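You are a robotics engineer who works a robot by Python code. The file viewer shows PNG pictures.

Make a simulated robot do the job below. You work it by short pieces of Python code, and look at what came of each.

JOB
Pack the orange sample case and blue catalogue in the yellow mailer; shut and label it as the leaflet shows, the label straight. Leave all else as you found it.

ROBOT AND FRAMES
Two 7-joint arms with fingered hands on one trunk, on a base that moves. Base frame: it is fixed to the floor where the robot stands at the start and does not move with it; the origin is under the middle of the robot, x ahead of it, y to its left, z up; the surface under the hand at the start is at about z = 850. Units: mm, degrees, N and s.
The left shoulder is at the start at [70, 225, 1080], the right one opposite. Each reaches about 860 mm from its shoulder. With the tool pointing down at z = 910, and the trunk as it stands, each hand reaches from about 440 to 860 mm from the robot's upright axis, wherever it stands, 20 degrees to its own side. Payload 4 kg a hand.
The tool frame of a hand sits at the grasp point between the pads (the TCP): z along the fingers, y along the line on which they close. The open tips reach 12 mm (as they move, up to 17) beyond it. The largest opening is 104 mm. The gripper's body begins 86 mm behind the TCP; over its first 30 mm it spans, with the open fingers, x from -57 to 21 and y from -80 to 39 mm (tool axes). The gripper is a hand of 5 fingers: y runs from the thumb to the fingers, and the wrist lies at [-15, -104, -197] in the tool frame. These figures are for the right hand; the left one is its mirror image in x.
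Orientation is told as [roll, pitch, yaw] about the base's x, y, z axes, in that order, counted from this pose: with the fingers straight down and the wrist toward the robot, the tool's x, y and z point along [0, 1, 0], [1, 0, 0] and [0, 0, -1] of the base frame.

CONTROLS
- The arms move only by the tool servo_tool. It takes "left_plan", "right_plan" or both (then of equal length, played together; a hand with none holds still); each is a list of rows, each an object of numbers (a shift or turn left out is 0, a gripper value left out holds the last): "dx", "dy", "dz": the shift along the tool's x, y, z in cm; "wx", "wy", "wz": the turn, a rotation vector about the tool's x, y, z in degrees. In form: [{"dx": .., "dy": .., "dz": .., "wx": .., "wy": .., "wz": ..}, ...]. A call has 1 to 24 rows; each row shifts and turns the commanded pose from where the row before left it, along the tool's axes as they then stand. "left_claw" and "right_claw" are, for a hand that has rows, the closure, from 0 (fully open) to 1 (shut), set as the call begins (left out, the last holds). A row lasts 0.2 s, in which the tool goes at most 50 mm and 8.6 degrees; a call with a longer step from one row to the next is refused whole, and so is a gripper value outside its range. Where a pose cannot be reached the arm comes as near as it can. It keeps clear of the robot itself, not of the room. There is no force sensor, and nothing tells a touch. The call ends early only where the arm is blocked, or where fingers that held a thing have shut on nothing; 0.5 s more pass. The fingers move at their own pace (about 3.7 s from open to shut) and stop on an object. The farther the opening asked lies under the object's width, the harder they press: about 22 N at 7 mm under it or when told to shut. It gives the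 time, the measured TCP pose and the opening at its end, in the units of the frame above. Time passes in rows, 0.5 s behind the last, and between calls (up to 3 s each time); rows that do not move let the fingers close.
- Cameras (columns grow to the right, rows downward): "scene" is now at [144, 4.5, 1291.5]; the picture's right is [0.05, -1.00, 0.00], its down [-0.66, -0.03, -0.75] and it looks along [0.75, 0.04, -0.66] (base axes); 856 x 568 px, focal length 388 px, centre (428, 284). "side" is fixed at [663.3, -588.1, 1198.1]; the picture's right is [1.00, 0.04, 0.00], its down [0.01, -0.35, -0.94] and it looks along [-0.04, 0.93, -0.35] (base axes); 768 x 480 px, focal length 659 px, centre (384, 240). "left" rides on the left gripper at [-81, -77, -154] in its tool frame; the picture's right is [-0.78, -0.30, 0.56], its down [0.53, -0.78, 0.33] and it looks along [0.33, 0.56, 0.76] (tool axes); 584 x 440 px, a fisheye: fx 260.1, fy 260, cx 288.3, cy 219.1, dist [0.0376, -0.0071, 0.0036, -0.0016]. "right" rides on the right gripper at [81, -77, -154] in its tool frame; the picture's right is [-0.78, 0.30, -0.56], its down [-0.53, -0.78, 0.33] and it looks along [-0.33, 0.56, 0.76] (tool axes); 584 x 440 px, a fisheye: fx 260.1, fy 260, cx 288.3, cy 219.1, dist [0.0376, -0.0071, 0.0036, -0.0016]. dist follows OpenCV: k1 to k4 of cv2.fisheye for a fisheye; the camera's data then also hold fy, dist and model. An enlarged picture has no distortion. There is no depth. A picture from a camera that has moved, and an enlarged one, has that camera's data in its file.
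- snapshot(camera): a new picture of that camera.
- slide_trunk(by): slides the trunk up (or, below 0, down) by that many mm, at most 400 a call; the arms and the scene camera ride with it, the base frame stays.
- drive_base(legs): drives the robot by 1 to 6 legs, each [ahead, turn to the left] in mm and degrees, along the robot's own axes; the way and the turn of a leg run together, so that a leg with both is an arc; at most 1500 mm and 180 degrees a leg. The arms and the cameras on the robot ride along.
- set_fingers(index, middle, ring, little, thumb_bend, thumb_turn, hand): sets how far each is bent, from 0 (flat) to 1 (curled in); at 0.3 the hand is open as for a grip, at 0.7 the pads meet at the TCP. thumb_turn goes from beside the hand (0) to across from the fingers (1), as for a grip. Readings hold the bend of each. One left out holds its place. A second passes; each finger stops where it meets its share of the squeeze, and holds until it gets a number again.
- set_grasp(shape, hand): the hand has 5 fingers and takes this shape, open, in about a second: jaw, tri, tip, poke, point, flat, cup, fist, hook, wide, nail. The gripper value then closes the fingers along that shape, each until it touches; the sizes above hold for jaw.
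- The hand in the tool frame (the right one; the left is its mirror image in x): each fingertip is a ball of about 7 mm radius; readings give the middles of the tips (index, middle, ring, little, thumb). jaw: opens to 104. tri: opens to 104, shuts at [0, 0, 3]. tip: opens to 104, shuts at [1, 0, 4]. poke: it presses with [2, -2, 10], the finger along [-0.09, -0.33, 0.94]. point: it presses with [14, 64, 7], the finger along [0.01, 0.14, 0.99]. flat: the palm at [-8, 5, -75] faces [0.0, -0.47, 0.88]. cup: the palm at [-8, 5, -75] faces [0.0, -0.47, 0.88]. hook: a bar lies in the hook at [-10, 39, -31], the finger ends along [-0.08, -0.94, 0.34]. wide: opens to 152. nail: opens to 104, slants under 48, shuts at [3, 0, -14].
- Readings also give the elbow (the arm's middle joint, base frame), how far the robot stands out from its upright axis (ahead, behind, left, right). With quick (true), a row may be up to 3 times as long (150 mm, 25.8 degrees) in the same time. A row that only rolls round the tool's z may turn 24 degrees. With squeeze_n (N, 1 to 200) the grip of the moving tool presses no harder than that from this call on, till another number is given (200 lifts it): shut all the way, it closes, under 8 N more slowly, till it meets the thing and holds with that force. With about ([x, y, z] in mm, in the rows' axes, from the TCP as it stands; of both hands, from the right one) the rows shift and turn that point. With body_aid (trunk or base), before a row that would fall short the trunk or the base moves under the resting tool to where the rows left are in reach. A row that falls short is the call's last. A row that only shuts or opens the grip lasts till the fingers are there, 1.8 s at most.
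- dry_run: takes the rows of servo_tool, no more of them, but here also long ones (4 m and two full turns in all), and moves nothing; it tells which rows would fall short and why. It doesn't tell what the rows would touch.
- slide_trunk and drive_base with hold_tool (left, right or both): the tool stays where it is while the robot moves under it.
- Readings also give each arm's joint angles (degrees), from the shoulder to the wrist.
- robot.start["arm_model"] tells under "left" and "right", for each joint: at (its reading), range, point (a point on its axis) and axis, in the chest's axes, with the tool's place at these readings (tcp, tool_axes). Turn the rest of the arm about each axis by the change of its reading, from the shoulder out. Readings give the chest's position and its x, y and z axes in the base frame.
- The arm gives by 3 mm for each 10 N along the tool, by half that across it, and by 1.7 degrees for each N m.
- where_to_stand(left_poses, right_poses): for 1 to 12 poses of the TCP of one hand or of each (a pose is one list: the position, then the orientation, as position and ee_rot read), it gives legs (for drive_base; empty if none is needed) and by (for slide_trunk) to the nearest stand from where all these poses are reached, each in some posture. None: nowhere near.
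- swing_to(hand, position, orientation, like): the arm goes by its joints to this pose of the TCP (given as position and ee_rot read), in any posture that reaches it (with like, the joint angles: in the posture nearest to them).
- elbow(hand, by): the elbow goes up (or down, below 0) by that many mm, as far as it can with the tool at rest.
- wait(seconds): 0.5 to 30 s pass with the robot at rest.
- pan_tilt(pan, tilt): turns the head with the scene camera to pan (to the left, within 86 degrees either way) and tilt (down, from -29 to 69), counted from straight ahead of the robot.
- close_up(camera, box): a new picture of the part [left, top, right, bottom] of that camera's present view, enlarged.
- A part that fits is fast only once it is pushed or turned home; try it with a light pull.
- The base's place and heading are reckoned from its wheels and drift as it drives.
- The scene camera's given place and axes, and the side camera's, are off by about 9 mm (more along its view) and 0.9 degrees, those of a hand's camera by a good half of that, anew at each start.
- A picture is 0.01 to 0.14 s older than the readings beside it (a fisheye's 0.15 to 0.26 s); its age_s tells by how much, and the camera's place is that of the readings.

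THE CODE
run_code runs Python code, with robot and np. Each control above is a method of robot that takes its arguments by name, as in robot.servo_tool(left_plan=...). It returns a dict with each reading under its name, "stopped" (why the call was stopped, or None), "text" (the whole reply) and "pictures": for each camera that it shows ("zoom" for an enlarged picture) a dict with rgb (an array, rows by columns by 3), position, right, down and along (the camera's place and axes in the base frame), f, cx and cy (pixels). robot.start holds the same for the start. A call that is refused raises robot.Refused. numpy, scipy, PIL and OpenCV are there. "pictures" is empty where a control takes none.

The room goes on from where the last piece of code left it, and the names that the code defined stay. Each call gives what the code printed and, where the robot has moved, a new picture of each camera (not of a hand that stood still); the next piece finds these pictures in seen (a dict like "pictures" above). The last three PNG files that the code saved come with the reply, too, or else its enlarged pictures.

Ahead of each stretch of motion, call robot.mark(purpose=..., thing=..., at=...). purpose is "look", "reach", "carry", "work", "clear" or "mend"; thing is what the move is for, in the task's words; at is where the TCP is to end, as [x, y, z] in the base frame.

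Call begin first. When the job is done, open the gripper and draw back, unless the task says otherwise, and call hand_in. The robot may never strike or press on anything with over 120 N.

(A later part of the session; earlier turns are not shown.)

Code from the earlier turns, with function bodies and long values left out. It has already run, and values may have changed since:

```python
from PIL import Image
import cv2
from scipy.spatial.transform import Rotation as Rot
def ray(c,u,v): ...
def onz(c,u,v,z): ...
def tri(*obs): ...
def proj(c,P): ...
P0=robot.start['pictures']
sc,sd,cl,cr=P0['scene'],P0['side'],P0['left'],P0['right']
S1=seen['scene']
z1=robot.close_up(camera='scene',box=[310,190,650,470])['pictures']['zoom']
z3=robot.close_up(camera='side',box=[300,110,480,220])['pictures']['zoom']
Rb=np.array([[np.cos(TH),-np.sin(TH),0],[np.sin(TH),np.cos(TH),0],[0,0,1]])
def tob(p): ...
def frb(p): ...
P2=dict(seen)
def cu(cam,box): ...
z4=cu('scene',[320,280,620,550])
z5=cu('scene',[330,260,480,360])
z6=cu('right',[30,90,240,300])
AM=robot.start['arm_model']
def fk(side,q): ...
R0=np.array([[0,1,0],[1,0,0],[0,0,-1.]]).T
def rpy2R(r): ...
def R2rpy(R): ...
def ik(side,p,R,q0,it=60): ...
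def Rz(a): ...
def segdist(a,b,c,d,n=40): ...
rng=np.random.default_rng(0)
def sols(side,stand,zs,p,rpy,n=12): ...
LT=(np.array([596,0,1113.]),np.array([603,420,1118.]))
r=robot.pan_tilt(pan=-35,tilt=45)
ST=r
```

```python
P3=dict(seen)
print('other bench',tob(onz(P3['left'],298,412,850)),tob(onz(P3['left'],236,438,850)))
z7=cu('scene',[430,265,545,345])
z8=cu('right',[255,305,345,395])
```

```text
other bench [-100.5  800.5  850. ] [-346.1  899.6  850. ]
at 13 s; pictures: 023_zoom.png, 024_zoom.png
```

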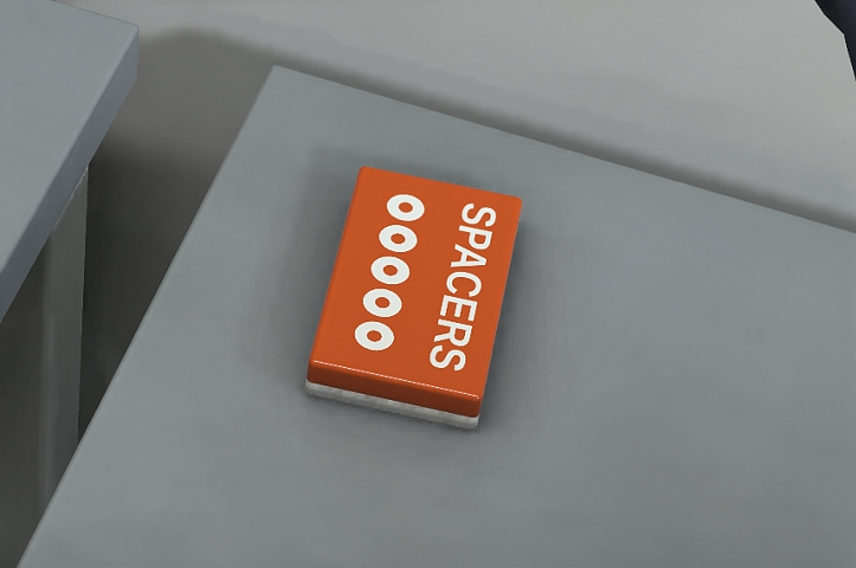

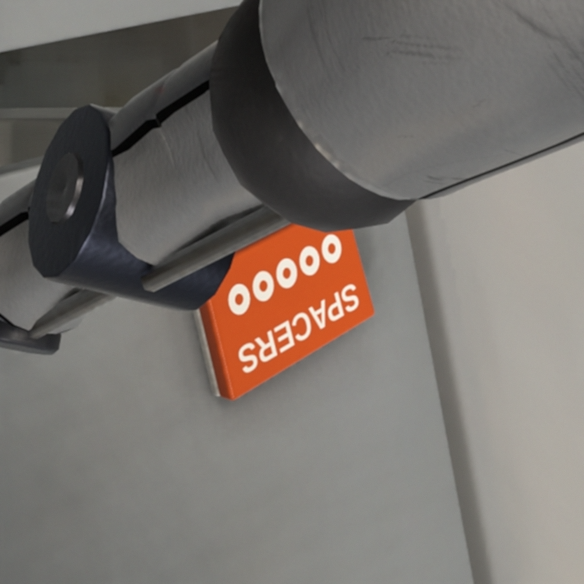

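```python
for a,b in [((481,399),(232,400)),((523,197),(375,315))]:
    p,e=tri((z7,*a),(z8,*b));print(tob(p),e)
C=np.array([tob(onz(z7,*p,867)) for p in [(359,166),(523,197),(481,399),(308,363)]]);print(C,C.mean(0))
print(np.linalg.norm(C[0]-C[1]),np.linalg.norm(C[1]-C[2]),np.degrees(np.arctan2(*(C[0]+C[1]-C[2]-C[3])[1::-1])))
print([tob(onz(z8,*p,867)) for p in [(375,315),(232,400)]], tob(onz(z7,477,431,850)))
from scipy.interpolate import PchipInterpolator
from scipy.spatial.transform import Slerp
def pose(side,st=None):
    st=st or ST
    return tob(st[side+'_position']), Rb.T@rpy2R(st[side+'_ee_rot'])
def asR(r): return rpy2R(r) if np.ndim(r)==1 else np.array(r)
def rows_from(p0,Ra,seq):
    rows=[]
    for p,R in seq:
        d=Ra.T@(p-p0)/10;w=np.degrees(Rot.from_matrix(Ra.T@R).as_rotvec())
        rows.append(dict(dx=float(d[0]),dy=float(d[1]),dz=float(d[2]),wx=float(w[0]),wy=float(w[1]),wz=float(w[2])));p0,Ra=p,R
    return rows
def path(p0,Ra,wps,v=35,w=7,smooth=True):
    # wps: (p,R[,v]); returns list of poses, one a row
    P=[np.array(p0,float)];Rs=[Ra];T=[0.]
    for wp in wps:
        p=np.array(wp[0],float);R=asR(wp[1]) if wp[1] is not None else Rs[-1];vv=wp[2] if len(wp)>2 else v
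        T.append(T[-1]+max(np.linalg.norm(p-P[-1])/vv,np.degrees(Rot.from_matrix(Rs[-1].T@R).magnitude())/w,0.05));P.append(p);Rs.append(R)
    P=np.array(P)
    f=PchipInterpolator(T,P) if (smooth and len(P)>2) else (lambda t: np.array([np.interp(t,T,P[:,i]) for i in range(3)]))
    s=Slerp(T,Rot.from_matrix(Rs))
    def samp(n): return [(f(t),s(min(t,T[-1])).as_matrix()) for t in np.linspace(0,T[-1],n+1)[1:]]
    n=int(np.ceil(T[-1]))
    while True:
        rr=rows_from(p0,Ra,samp(n))
        if max(np.linalg.norm([r['dx'],r['dy'],r['dz']]) for r in rr)<4.9 and max(np.linalg.norm([r['wx'],r['wy'],r['wz']]) for r in rr)<8.5:break
        n+=1
    return n,samp
def show(st=None):
    st=st or ST
    for s in ('left','right'):
        p,R=pose(s,st);print(s,p,R2rpy(R),'open',st[s+'_opening'],'elbow',tob(st[s+'_elbow']),'q',np.array(st[s+'_joint angles']))
    print('t',st['t'],'stopped',st['stopped'],'chest',tob(st['chest position']))
def move(left=None,right=None,v=35,w=7,dry=False,smooth=True,**kw):
    global ST
    pl={s:path(*pose(s),wp,v,w,smooth) for s,wp in (('left',left),('right',right)) if wp is not None}
    n=max(x[0] for x in pl.values())
    rows={s:rows_from(*pose(s),x[1](n)) for s,x in pl.items()}
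    if dry:
        m=min(n,24);rows={s:rows_from(*pose(s),x[1](m)) for s,x in pl.items()}
        print(n,'rows',robot.dry_run(**{s+'_plan':r for s,r in rows.items()})['text']);return
    k=int(np.ceil(n/24));cuts=np.linspace(0,n,k+1).round().astype(int)
    for a,b in zip(cuts[:-1],cuts[1:]):
        ST=robot.servo_tool(**{s+'_plan':r[a:b] for s,r in rows.items()},**kw)
        if ST['stopped']: print(ST['text']);break
    show()
def mark(purpose,thing,p): robot.mark(purpose=purpose,thing=thing,at=[float(x) for x in frb(p)])
def chest():
    return tob(ST['chest position']), Rb.T@np.array(ST['chest axes']).T
def stand():
    o,R=chest();return (o[0],o[1],np.degrees(np.arctan2(R[1,0],R[0,0]))),o[2]
def fkw(side,q):
    o,Rc=chest();p,R,pts,ax=fk(side,q);return Rc@p+o,Rc@R,pts@Rc.T+o
show()
print(fkw('right',ST['right_joint angles'])[0],stand())
move(right=[([860,515,1120],[0,0,92]),([893,500,960],[0,0,99])],dry=True)
for q,pts in sols('right',*stand(),[893,500,960],[0,0,99],10):
    print('  ',q,pts[3],round(min(segdist(pts[1],pts[3],*LT),segdist(pts[3],pts[5],*LT))),round(np.linalg.norm(pts[5]-pts[1])))
```

```text
[857.5 452.1 883.2] [0.4, 0.4]
[943.  461.3 884.5] [0.4, 0.4]
[[954.2 517.6 867. ]
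 [960.7 463.2 867. ]
 [871.8 453.6 867. ]
 [865.7 507.4 867. ]] [913.1 485.5 867. ]
54.755109520587276 89.42150014526555 6.330231811537393
[array([956.1, 455.8, 867. ]), array([867.1, 446.8, 867. ])] [873.2 453.2 850. ]
left [ 283.7  744.4 1301.7] [ 0.1 -0.1 57.1] open 103.9 elbow [  -6.8  814.3 1341.6] q [  92.2   46.   -49.8  132.1   80.6 -115.3   75.6]
right [ 631.7  658.6 1272.7] [ 0.   0.  56.9] open 103.9 elbow [ 726.8  379.7 1258.7] q [  74.5   34.4  -40.2  113.8   54.3 -115.2   52.3]
t 12.7 stopped None chest [ 203.   311.1 1319. ]
[ 631.6  658.7 1271.7] ((np.float64(202.98415057956475), np.float64(311.1350906173918), np.float64(57.0155732138993)), np.float64(1319.0))
14 rows every row is in reach
right fingertips at the last pose, as now bent (base frame): [[687.0, 781.0, 957.0], [702.0, 789.0, 956.0], [717.0, 796.0, 960.0], [731.0, 801.0, 979.0], [742.0, 678.0, 958.0]]
   [ 28.1  62.9 -27.5  71.8  96.  -61.9 -55. ] [ 721.8  165.3 1187.6] 116 542
   [ 30.8  64.9 -33.3  71.8 -80.5  59.4 124.5] [ 726.1  163.4 1199. ] 125 542
   [ 22.8  40.1  11.   71.9  64.1 -86.  -59.4] [ 673.1  226.5 1096.3] 36 542
   [ 45.1  70.3 -57.6  71.8 111.7 -51.6 -58.1] [ 738.7  163.  1237. ] 153 542
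   [  37.4   15.7   45.3   71.9   21.6 -106.1  -80.8] [ 626.   360.3 1078.3] 6 542
   [ 21.8  46.4   2.4  71.9  72.7 -79.7 -56.9] [ 686.8  203.  1115.9] 54 542
   [ 24.3  58.4 -17.1  71.8  89.1 -67.1 -54.8] [ 712.3  172.1 1164.8] 98 542
   [ 102.4   66.3 -142.1   71.8  -22.    35.8   99.4] [ 757.4  206.1 1334.5] 211 542
   [-66.  131.8  -0.   72.   32.8  37.6  65.4] [ 749.9  288.5 1390.3] 235 541
   [ 22.2  52.8  -7.1  71.9  81.3 -73.1 -55.3] [ 700.5  184.1 1140.1] 77 542
at 13 s; pictures: scene, side
```

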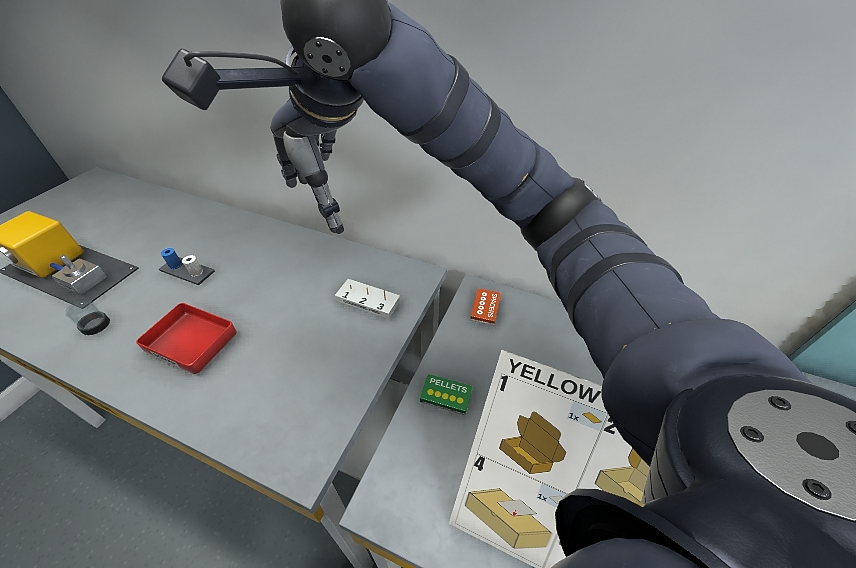

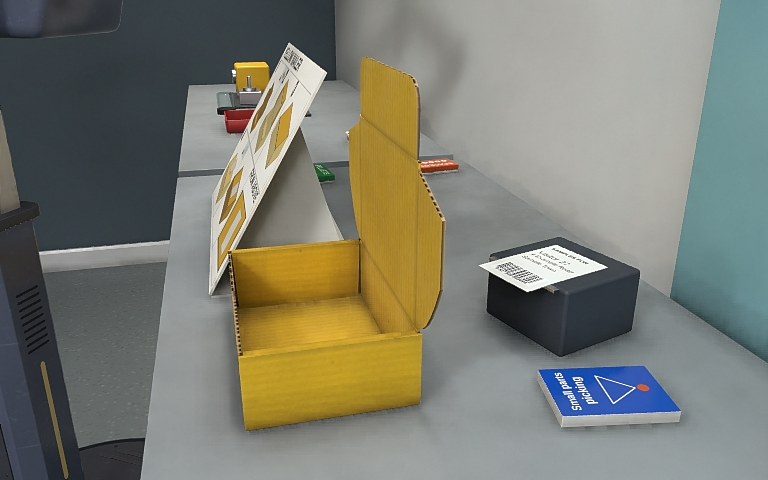

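```python
def ikw(side,p,r,q0):
    o,Rc=chest();return ik(side,Rc.T@(np.array(p,float)-o),Rc.T@asR(r),q0)
def swing(side,p,r,like):
    global ST
    ST=robot.swing_to(hand=side,position=[float(x) for x in frb(p)],orientation=[float(x) for x in R2rpy(Rb@asR(r))],like=[float(x) for x in like]);show()
qg,e=ikw('right',[900,482,945],[0,0,96.3],[50,70,-65,70,115,-50,-58]);print(qg,e)
qa=np.array(ST['right_joint angles']);mn=1e9
for t in np.linspace(0,1,9):
    p,R,pts=fkw('right',qa+t*(qg-qa));d=min(segdist(pts[1],pts[3],*LT),segdist(pts[3],pts[5],*LT),segdist(pts[5],p,*LT));mn=min(mn,d);print(p,pts[3],round(d))
if mn>110:
    mark('reach','orange sample case',[900,482,862])
    swing('right',[900,482,945],[0,0,96.3],qg)
```

```text
[ 46.9  72.5 -64.7  71.3 117.2 -47.  -60.4] 2.707122878511605e-05
[ 631.6  658.7 1271.7] [ 726.1  380.9 1259.1] 164
[ 649.4  655.2 1221.2] [ 734.4  353.4 1247. ] 157
[ 668.1  646.6 1172.8] [ 740.6  324.8 1237.5] 152
[ 689.3  634.2 1127.1] [ 744.7  295.5 1230.9] 149
[ 714.9  618.4 1084.2] [ 746.8  266.1 1227.4] 148
[ 747.3  598.3 1043.9] [ 747.1  236.9 1227.1] 148
[ 788.5  571.6 1006.4] [ 745.7  208.3 1230.1] 150
[839.7 534.3 972.6] [ 742.9  180.9 1236.3] 154
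[900. 482. 945.] [ 738.7  155.  1245.8] 159
left [ 283.9  744.5 1301.6] [ 0.1 -0.1 57.1] open 103.9 elbow [  -6.8  814.3 1341.6] q [  92.1   46.   -49.8  132.2   80.5 -115.2   75.6]
right [899.7 481.  945.2] [ 0.1  0.  96.1] open 103.9 elbow [ 736.8  156.6 1240.5] q [ 43.5  71.9 -59.9  71.1 115.3 -47.8 -59.8]
t 15.7 stopped None chest [ 203.8  311.4 1321.2]
at 16 s; pictures: scene, right, side
```

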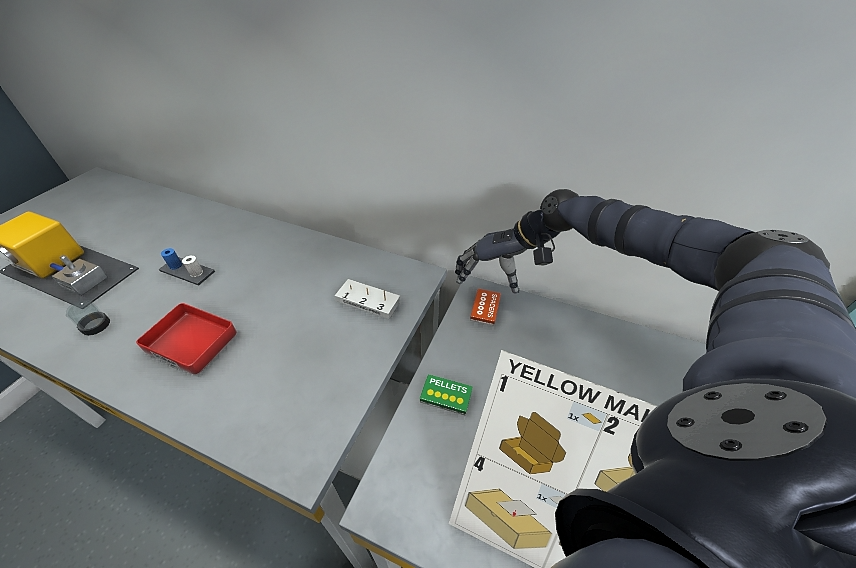

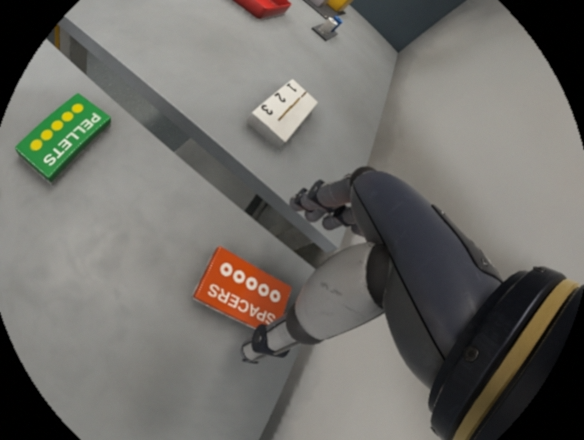

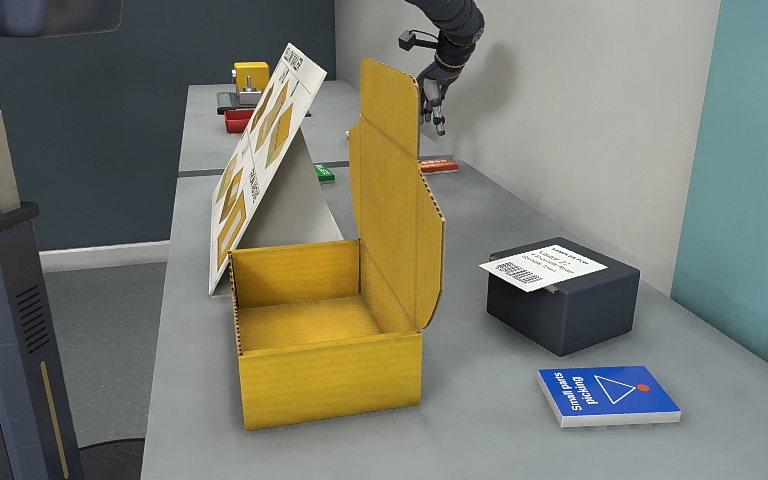

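```python
P4=dict(seen)
def tips(side,st=None):
    st=st or ST;p,R=pose(side,st);return np.array(st[side+'_fingertips'])@R.T+p
def draw(c,pts=(),lines=(),name='ov.png',rad=0):
    im=np.ascontiguousarray(c['rgb']).copy()
    for p in pts:
        u,v=proj(c,frb(p))[0];cv2.drawMarker(im,(int(round(u)),int(round(v))),(255,0,0),cv2.MARKER_CROSS,9,1)
        if rad: cv2.circle(im,(int(round(u)),int(round(v))),int(round(rad*c['f']/((frb(p)-c['position'])@c['along']))),(0,255,0),1,cv2.LINE_AA)
    for L in lines:
        L=np.array(L,float);D=np.concatenate([np.linspace(a,b,8) for a,b in zip(L[:-1],L[1:])])
        cv2.polylines(im,[np.round(proj(c,frb(D))*16).astype(np.int32)],False,(255,0,255),1,cv2.LINE_AA,4)
    Image.fromarray(im).save(name)
z9=cu('right',[180,180,370,370])
z10=cu('scene',[430,235,565,330])
draw(z9,tips('right'),name='a.png',rad=7);draw(z10,tips('right'),name='b.png',rad=7)
```

```text
at 16 s; pictures: a.png, b.png
```

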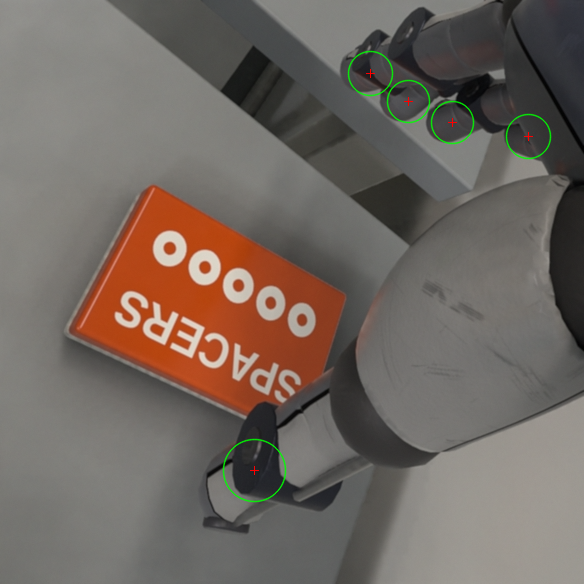

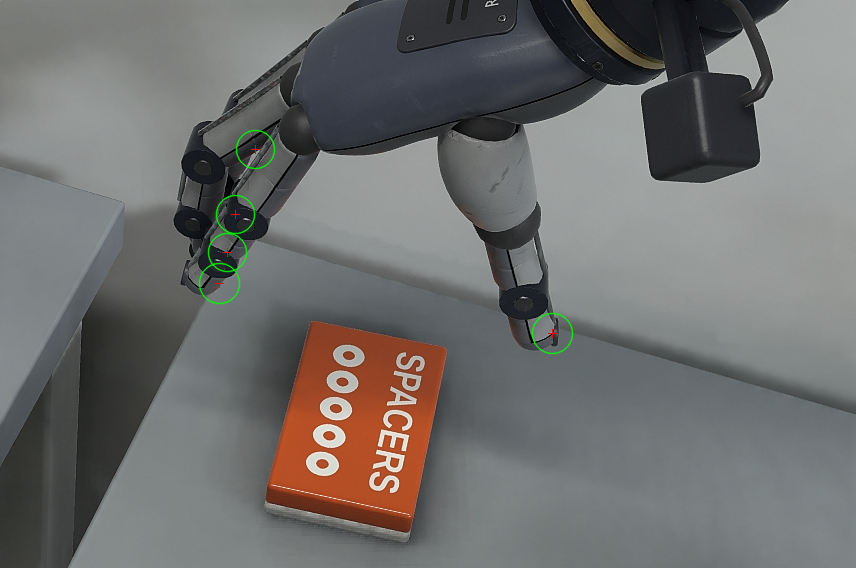

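```python
def cup(cam,p,half,c=None):
    c=c or robot.snapshot(camera=cam)['pictures'][cam]
    u,v=proj(c,frb(p))[0];H,W=c['rgb'].shape[:2];hx=half*(1 if cam in('left','right') else W/H)
    u=np.clip(u,hx,W-hx);v=np.clip(v,half,H-half)
    return cu(cam,[u-hx,v-half,u+hx,v+half])
T4=tips('right')
z11=cup('right',T4[4],40);z12=cup('right',T4[1],40);z13=cup('side',T4[4]-[0,0,30],40)
```

```text
at 16 s; pictures: 032_zoom.png, 034_zoom.png, 036_zoom.png
```

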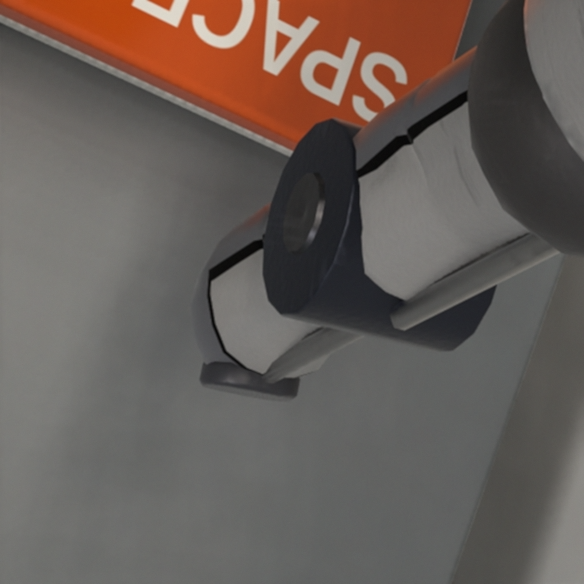

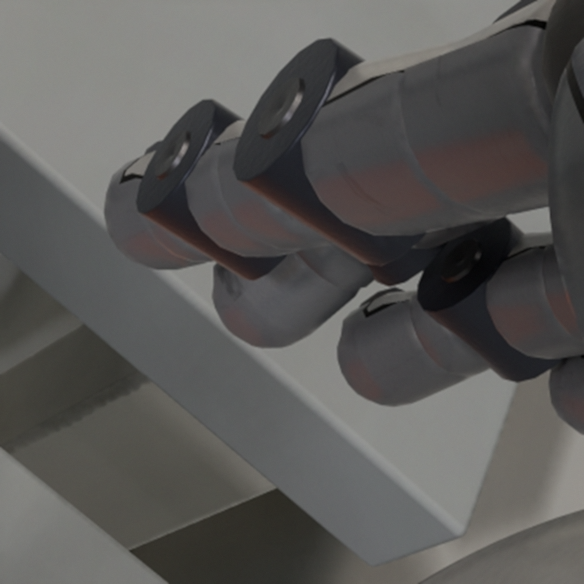

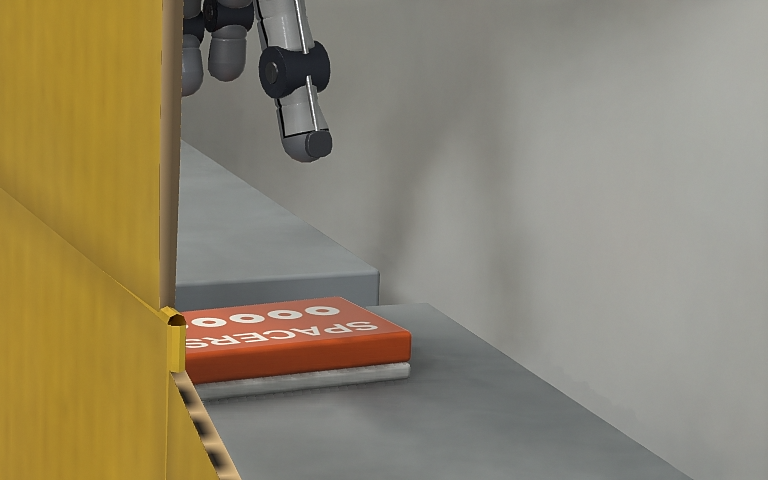

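```python
from scipy.optimize import least_squares
def tag(c,name,parent,stn):
    c['name']=name;c['M']=np.array([parent['right'],parent['down'],parent['along']]).T;c['stn']=stn;return c
for PP,s in ((P0,0),(P2,0),(P3,1),(P4,1)):
    for k,c in PP.items():
        if k!='zoom': tag(c,k,c,s)
tag(S1,'scene',S1,0)
for z,n,par,s in [(z1,'scene',S1,0),(z3,'side',sd,0),(z4,'scene',P2['scene'],0),(z5,'scene',P2['scene'],0),(z6,'right',P2['right'],0),(z7,'scene',P3['scene'],1),(z8,'right',P3['right'],1),(z9,'right',P4['right'],1),(z10,'scene',P4['scene'],1),(z11,'right',P4['right'],1),(z12,'right',P4['right'],1),(z13,'side',sd,1)]: tag(z,n,par,s)
CAMS=['scene','side','left','right']
CAL={k:np.zeros(6) for k in CAMS};DR={};CUR=1
def corr(c,cal=None,dr=None):
    cal=cal or CAL;dr=DR if dr is None else dr
    x=cal[c['name']];M=c['M'];Q=Rot.from_rotvec(M@np.radians(x[3:])).as_matrix();o=c['position']+M@x[:3]
    if c['name']!='side' and c['stn']!=CUR:
        d=dr.get(c['stn'],np.zeros(3));Z=Rz(d[2]);o=Z@o+[d[0],d[1],0];Q=Z@Q
    return o,Q
def cc(c):
    o,Q=corr(c);d=dict(c);d['position']=o
    for k in('right','down','along'):d[k]=Q@c[k]
    return d
OBS=[];KNOWN=[];ONTAB=set()
def ob(name,*L):
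    for c,u,v in L: OBS.append((name,c,ray(c,u,v)[1]))
def kn(p,c,u,v,s=1.0): KNOWN.append((frb(p),c,ray(c,u,v)[1],s))
ob('FRb',(sc,528,337),(sd,246,430));ob('FRt',(sc,535,304),(sd,239,357),(z6,455,472));ob('FLt',(sc,364,333),(sd,231,252),(z6,140,424))
ob('BRt',(sc,495,240),(sd,421,333),(z6,490,349));ob('BLt',(sc,353,260),(z6,240,274))
ob('lfTL',(z4,219,13),(sd,290,42),(z5,234,149),(P3['scene'],501,350));ob('lfTR',(z4,703,190),(sd,327,73),(sc,307,151),(P2['left'],320,195),(cl,208,100))
ob('lfBR',(z4,575,557),(sc,346,387),(z6,97,462),(cl,385,264),(P2['left'],409,283))
ob('cFR',(z7,523,197),(z8,375,315),(z5,559,169),(z13,411,333),(z10,448,346))
ob('cFL',(z7,359,166),(z9,346,293),(z5,463,148),(z13,341,296),(z10,311,321))
ob('cNR',(z7,481,399),(z8,232,400),(z9,73,333),(z10,413,516))
ob('cNL',(z7,308,363),(z9,152,184),(z10,268,485))
ob('cNRb',(z7,477,431),(z9,66,334));ob('benchBL',(z7,274,65),(z5,437,102),(z13,428,303))
ob('pumpBR',(z7,139,23),(z5,360,78),(z13,379,270),(z9,470,188))
ONTAB|={'FRb','cNRb','benchBL'}
kn(T4[4],z11,265,305);kn(T4[0],z12,161,212);kn(T4[1],z12,268,292);kn(T4[2],z12,391,352);kn(T4[4],z13,306,139);kn(T4[4],z10,535,331);kn(T4[0],z10,207,276)
def BA(verbose=True):
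    global PT,ZT
    names=sorted({o[0] for o in OBS});stns=sorted({o[1]['stn'] for o in OBS}-{CUR})
    def unpack(x): return {k:x[6*i:6*i+6] for i,k in enumerate(CAMS)},{s:x[25+3*i:28+3*i] for i,s in enumerate(stns)},x[24]+850
    def res(x,out=False):
        cal,dr,zt=unpack(x);r=[];cache={};pts={};err={}
        def g(c):
            if id(c) not in cache:cache[id(c)]=corr(c,cal,dr)
            return cache[id(c)]
        for n in names:
            L=[]
            for nn,c,d in OBS:
                if nn==n:
                    o,Q=g(c);dd=Q@d;w=1/(0.7+500/c['f']);L.append((o,(np.eye(3)-np.outer(dd,dd))*w))
            if n in ONTAB:L.append((np.array([0,0,zt]),np.diag([0,0,1.])))
            p=np.linalg.solve(sum(M@M for o,M in L),sum(M@M@o for o,M in L));pts[n]=tob(p)
            e=[M@(p-o) for o,M in L];err[n]=np.linalg.norm(e,axis=1);r+=e
        ke=[]
        for p,c,d,s in KNOWN:
            o,Q=g(c);dd=Q@d
            if c['stn']!=CUR: k=dr[c['stn']];p=Rz(k[2])@p+[k[0],k[1],0]
            e=(p-o)-dd*(dd@(p-o));r.append(e/s);ke.append(np.linalg.norm(e))
        for k in CAMS: r.append(cal[k]/(np.array([5,5,7,.55,.55,.55])*(1 if k in('scene','side') else .6)))
        for s in stns:r.append(dr[s]/[8,8,1.])
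        r.append([(zt-850)/5])
        if out:return pts,err,ke
        return np.concatenate(r)
    s=least_squares(res,np.zeros(25+3*len(stns)),loss='soft_l1')
    cal,dr,ZT=unpack(s.x);CAL.update(cal);DR.clear();DR.update(dr);PT,err,ke=res(s.x,True)
    if verbose:
        with np.printoptions(precision=2):print(CAL,DR,ZT)
        for n in names:print(n,PT[n],err[n])
        print(np.array(ke))
BA()
```

```text
{'scene': array([ 3.03, -5.56, -4.2 , -0.54,  0.11, -0.12]), 'side': array([  0.03,   1.31, -13.57,  -0.13,   1.05,   0.29]), 'left': array([ 4.49, -0.54,  1.9 ,  0.07,  0.33, -0.17]), 'right': array([ 3.3 , -0.73,  4.88, -0.1 , -0.01,  0.11])} {0: array([ 4.38,  3.22, -0.92])} 850.7172010251303
BLt [635.6 -47.5 922.5] [0.4 0.4]
BRt [ 632.  -284.6  922.3] [0.7 0.4 1. ]
FLt [483.6 -43.6 920.1] [0.1 0.1 0.2]
FRb [ 477.9 -283.1  850.6] [0.4 0.2 0.1]
FRt [ 478.  -281.7  920.8] [0.6 0.3 0.7]
benchBL [1004.2  557.1  850.8] [0.3 0.4 0.2 0.1]
cFL [952.4 511.  867.5] [0.7 0.3 0.3 0.6 0.4]
cFR [958.4 456.9 868. ] [0.3 0.1 0.8 0.7 0.3]
cNL [864.5 501.1 867.1] [0.5 0.3 0.5]
cNR [871.1 447.3 866.4] [0.2 0.5 1.1 0.6]
cNRb [871.2 446.9 850.7] [0.2 0.4 0. ]
lfBR [456.8  -7.8 850.8] [0.1 0.5 0.1 0.7 0.4]
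lfTL [ 620.6  403.3 1115.7] [0.1 0.3 0.3 0.6]
lfTR [ 606.4  -14.5 1113.2] [0.1 0.5 0.3 0.3 0.6]
pumpBR [1004.7  608.2  851.3] [1.  0.8 0.1 0.5]
[1.3 0.9 0.4 0.4 0.5 1.1 0.6]
at 16 s; pictures: none, as the robot has not moved
```

```python
mark('reach','orange sample case',[906,478.5,870])
move(right=[([905,478.7,905],[0,0,96.3]),([906,478.5,870],[0,0,96.3],14)],v=22,right_claw=0.25)
print(np.array(ST['right_fingertips']))
def grip(side,claw,sq=None,n=1):
    global ST
    kw={side+'_plan':[{}]*n,side+'_claw':claw}
    if sq:kw['squeeze_n']=sq
    ST=robot.servo_tool(**kw);print('open',ST[side+'_opening'],ST[side+'_bend'],np.array(ST[side+'_fingertips']).tolist(),ST['stopped'])
if not ST['stopped']: grip('right',1.0,10)
```

```text
left [ 283.9  744.1 1301.8] [ 0.1 -0.1 57.1] open 103.9 elbow [  -6.8  814.3 1341.6] q [  92.1   46.   -49.8  132.2   80.5 -115.2   75.6]
right [906.  479.8 869.8] [-0.2 -0.3 96.7] open 79.7 elbow [ 729.9  179.8 1197.6] q [ 37.8  63.2 -57.6  58.4 118.6 -46.  -71.6]
t 17.1 stopped None chest [ 203.8  311.1 1321.2]
[[  5.8  45.8   4.5]
 [-10.8  46.4   5. ]
 [-27.4  47.   -0.2]
 [-41.8  46.5 -13.7]
 [ -0.5 -46.8   3. ]]
open 48.5 [0.53, 0.53, 0.54, 0.58, 0.51, 1.0] [[6.1, 30.7, 4.5], [-11.0, 29.7, 4.6], [-28.8, 28.8, 0.5], [-43.3, 25.7, -12.1], [0.8, -36.0, 2.8]] None
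at 20 s; pictures: scene, right, side
```

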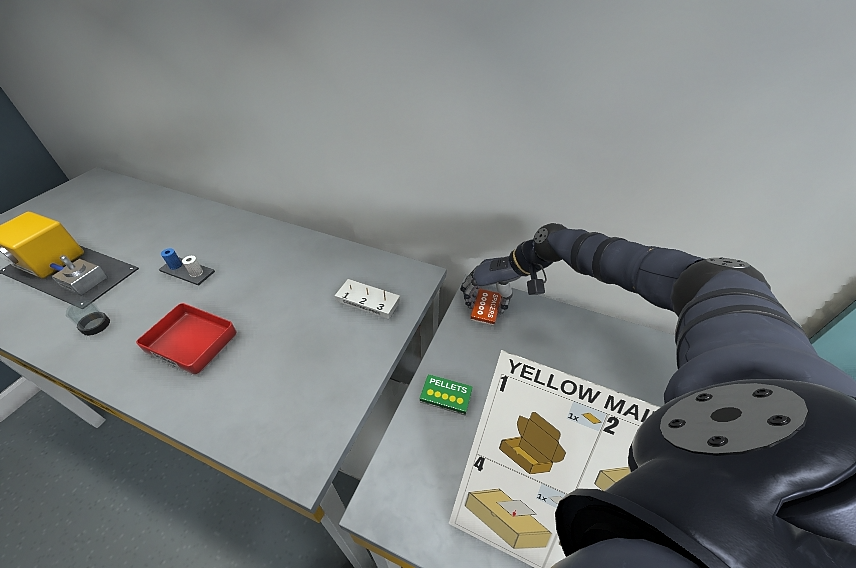

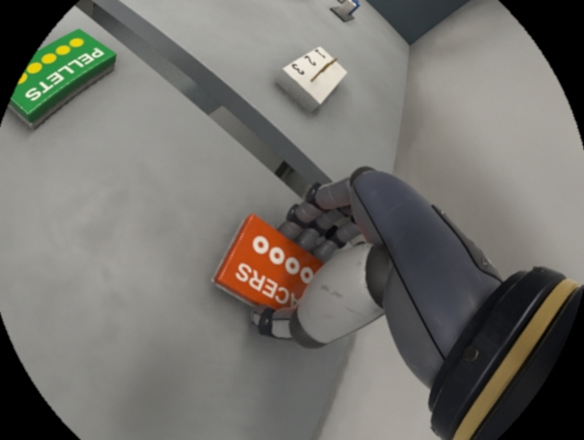

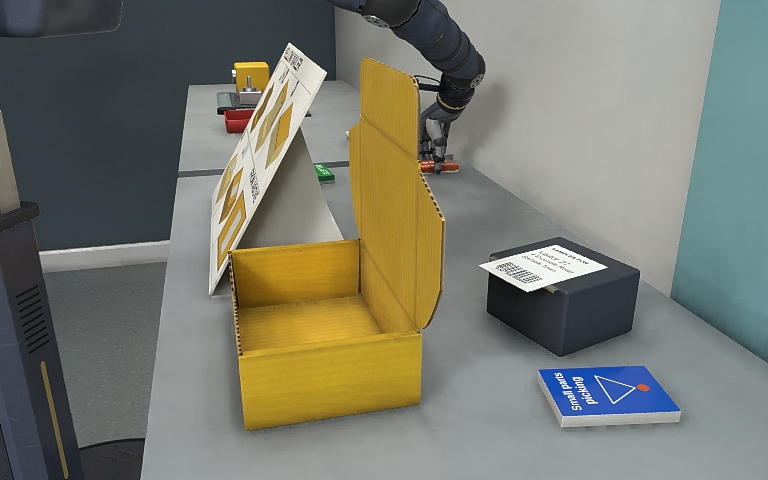

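```python
def rel(x,y,z):
    o,R=chest();p=o+R@[x,y,0];p[2]=z;return p
hd=stand()[0][2]
pc=rel(450,-50,1260)
mark('carry','orange sample case',pc)
move(right=[([903,480,900],None,15),([870,490,1050],[0,0,99]),([720,560,1220],[0,0,107]),(pc,[0,0,hd+60])],left=[(rel(400,330,1220),[0,0,hd-15])],v=42)
print(ST['right_fingertips'])
```

```text
left [ 144.9  826.6 1219.5] [ 0.1  0.1 41.8] open 103.9 elbow [-225.7  669.4 1332.3] q [ 75.8  93.7 -54.7 132.9  89.  -71.5  26.9]
right [ 492.4  663.2 1261.3] [ -0.1  -0.1 116.6] open 48.4 elbow [ 734.4  373.2 1314.5] q [ 86.1  37.8 -58.7 115.4  88.4 -82.   17.5]
t 23.8 stopped None chest [ 205.2  310.9 1319.8]
[[6.1, 30.7, 4.5], [-11.0, 29.7, 4.6], [-28.8, 28.8, 0.5], [-43.3, 25.7, -12.1], [0.8, -36.0, 2.8]]
at 24 s; pictures: scene, right, left, side
```

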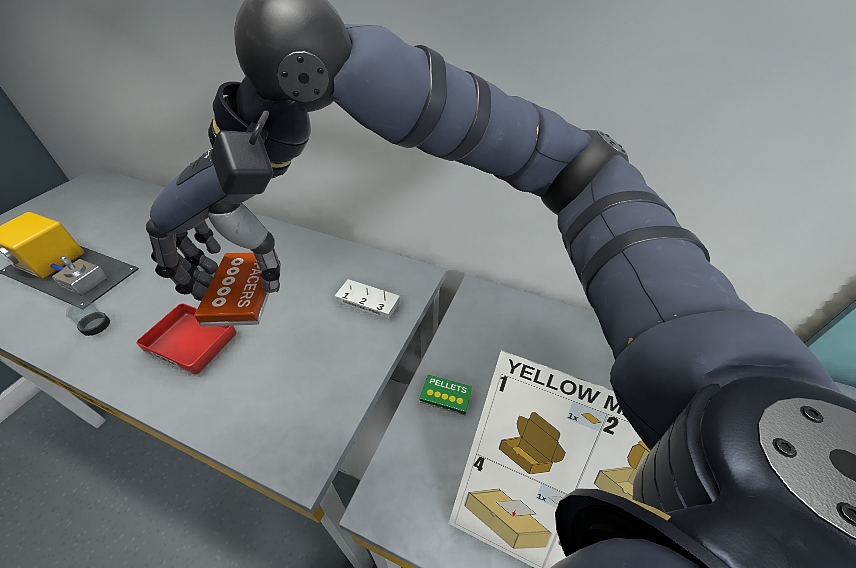

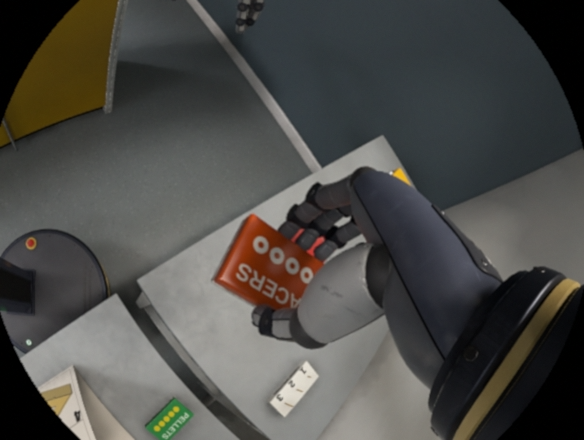

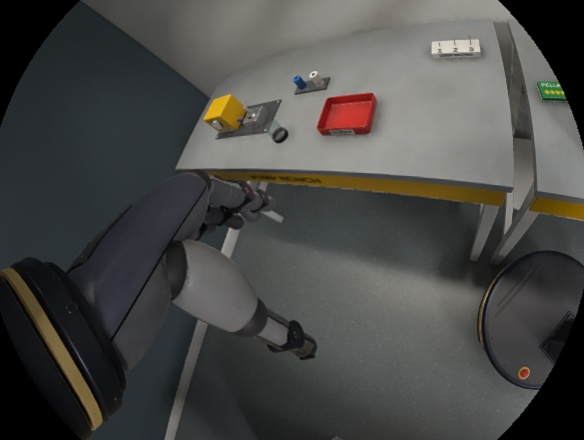

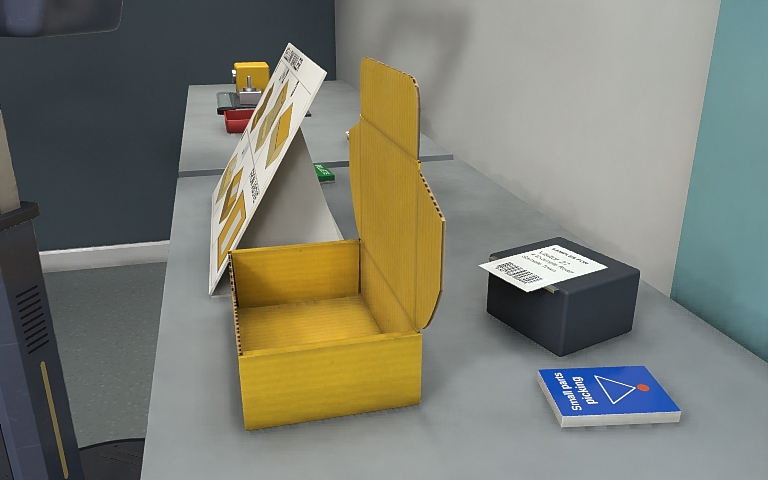

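```python
P5=dict(seen)
for k,c in P5.items(): tag(c,k,c,1)
c=cc(P5['right'])
print([tob(onz(c,*p,0)) for p in [(108,112),(15,150),(3,147)]])
c=cc(sd)
print('cat',[tob(onz(c,*p,ZT+9)) for p in [(562,417),(680,411),(645,365),(538,370)]])
print('label',[tob(onz(c,*p,922)) for p in [(478,265),(528,292),(608,267),(556,245)]])
for stn in [(150,-280,0),(180,-280,0)]:
  for nm,p,r in [('cat',[795,-320,868],[0,0,81]),('place',[565,-125,873],[0,0,89]),('place2',[565,-205,873],[0,0,89])]:
    for q,pts in sols('right',stn,1320,p,r,1): print(stn,nm,q,pts[3],round(np.linalg.norm(pts[5]-pts[1])))
```

```text
[array([-682.8, 1028.7,    0. ]), array([-676.4,  395.3,    0. ]), array([-737.8,  326.4,    0. ])]
cat [array([ 739.9, -347.6,  859.7]), array([ 843.1, -366.5,  859.7]), array([ 860.1, -293.7,  859.7]), array([ 755.2, -274.8,  859.7])]
label [array([ 739.7, -156.1,  922. ]), array([ 760.8, -232. ,  922. ]), array([ 872.7, -197.3,  922. ]), array([ 851. , -124.2,  922. ])]
(150, -280, 0) cat [ 58.8   3.1 -54.8  26.   85.  -61.5 -76.7] [ 508.3 -506.3 1158.6] 633
(150, -280, 0) place [ 46.4   5.4 -78.1  80.   60.  -53.2 -23.2] [ 461.9 -516.7 1095.2] 516
(150, -280, 0) place2 [ 42.5  17.8 -73.2  90.7  61.8 -55.6 -27.9] [ 440.3 -587.5 1088. ] 478
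(180, -280, 0) cat [ 53.2  11.2 -57.6  45.6  82.3 -60.5 -65.3] [ 518.  -552.4 1132.7] 606
(180, -280, 0) place [ 44.7   6.9 -79.9  85.9  55.5 -53.6 -17.4] [ 484.4 -525.3 1088.1] 496
(180, -280, 0) place2 [ 40.4  19.4 -74.6  96.5  57.4 -55.8 -23. ] [ 459.9 -596.7 1081.9] 456
at 24 s; pictures: none, as the robot has not moved
```

```python
mark('carry','orange sample case',[565,-125,873])
ST=robot.drive_base(legs=[[0,30.7],[-594,0],[0,-88.3]])
print(ST['stopped'])
ST=robot.pan_tilt(pan=4,tilt=55)
show();print(stand())
```

```text
None
left [ 573.2   39.8 1218.5] [ -0.2   0.1 -14.8] open 103.9 elbow [ 240.9  263.1 1332. ] q [ 75.7  93.7 -54.7 132.8  89.1 -71.3  26.9]
right [ 625.  -340.7 1260.5] [ 0.1 -0.1 60. ] open 47.1 elbow [ 518.9 -706.6 1312.2] q [ 85.9  37.8 -58.7 115.4  88.4 -82.   17.5]
t 33.8 stopped None chest [ 174.2 -293.6 1320.6]
((np.float64(174.20012436935517), np.float64(-293.5930630476497), np.float64(0.32460824071483246)), np.float64(1320.6))
at 34 s; pictures: scene, right, left, side
```

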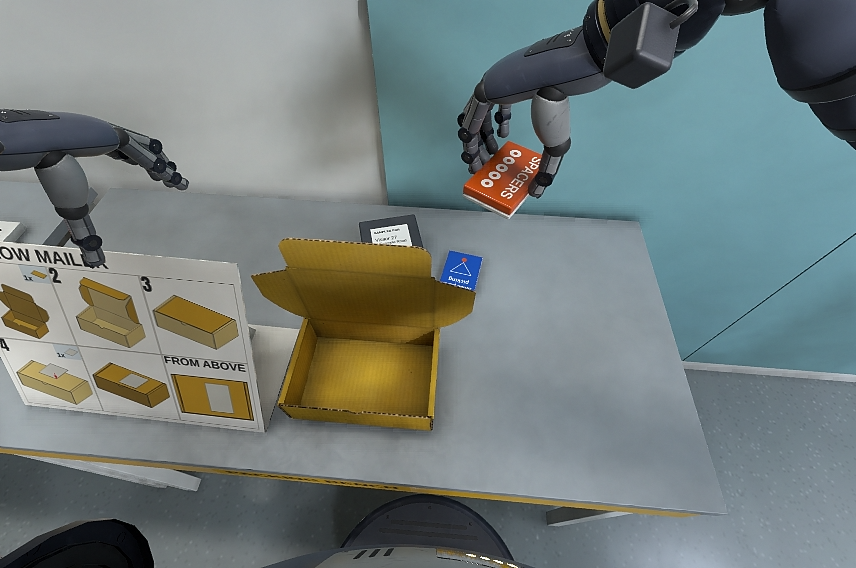

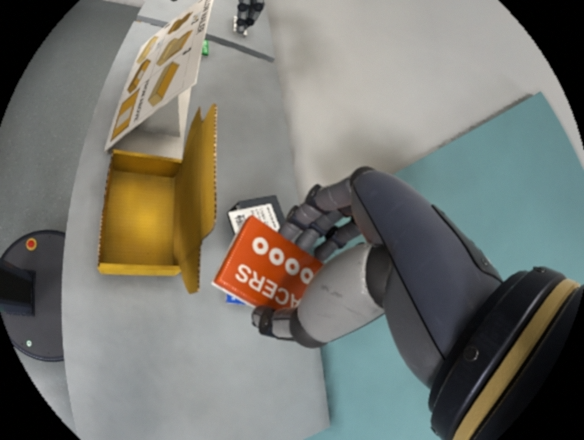

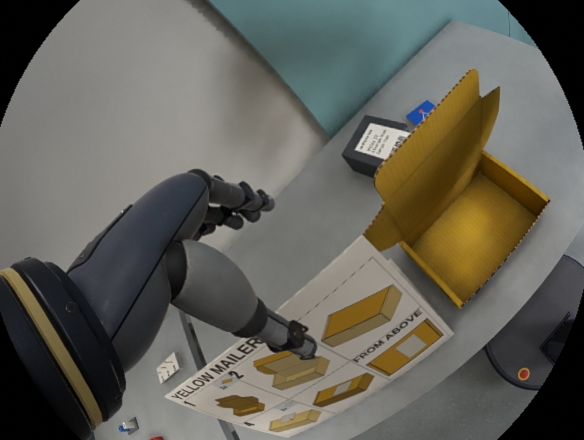

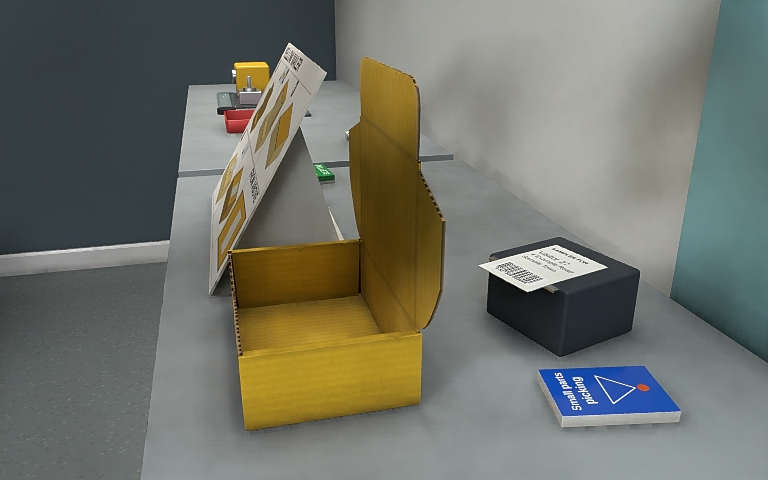

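```python
P6=dict(seen)
for k,c in P6.items(): tag(c,k,c,2)
LAST=dict(P6)
def cu(cam,box):
    z=robot.close_up(camera=cam,box=[int(round(b)) for b in box])['pictures']['zoom']
    if cam in('scene','side'): return tag(z,cam,z,2)
    Rt=rpy2R(ST[cam+'_ee_rot']);M=Rt@rpy2R(robot.start[cam+'_ee_rot']).T@P0[cam]['M']
    z['name']=cam;z['M']=M;z['stn']=2;return z
ST6=ST
y1=cu('scene',[215,205,555,440]);y2=cu('right',[70,95,280,305]);y3=cu('left',[330,60,580,310])
```

```text
at 34 s; pictures: 045_zoom.png, 046_zoom.png, 047_zoom.png
```

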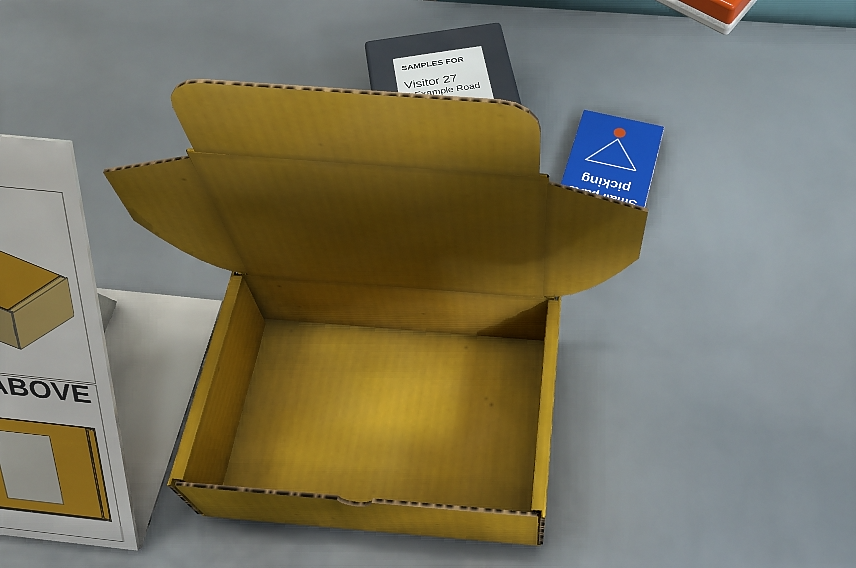

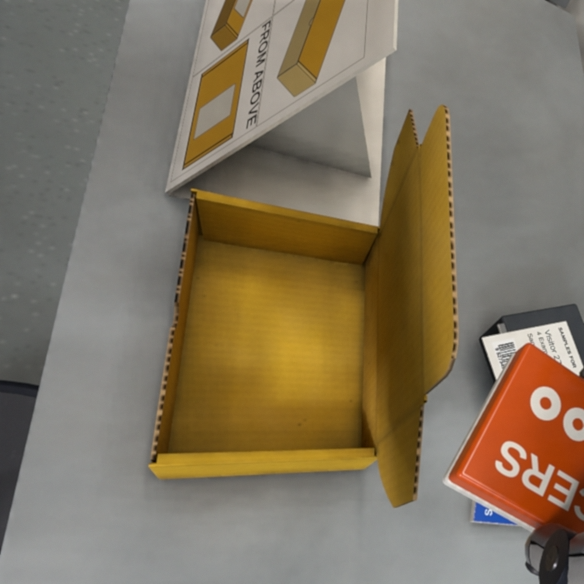

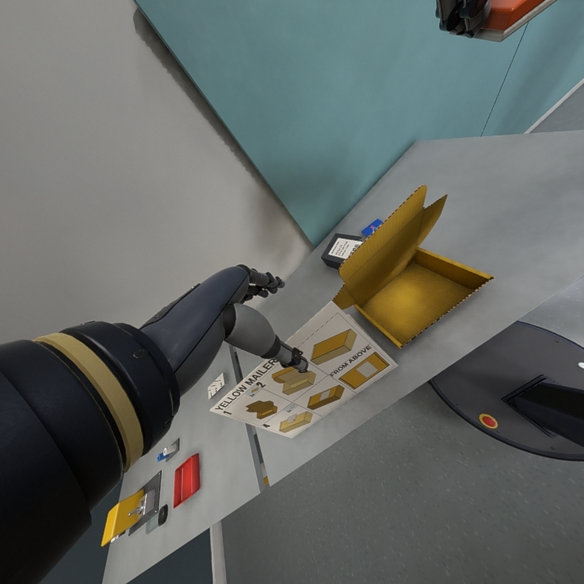

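```python
y4=cu('side',[180,220,530,440]);y5=cu('side',[270,45,570,235]);y6=cu('left',[190,180,380,370])
```

```text
at 34 s; pictures: 048_zoom.png, 049_zoom.png, 050_zoom.png
```

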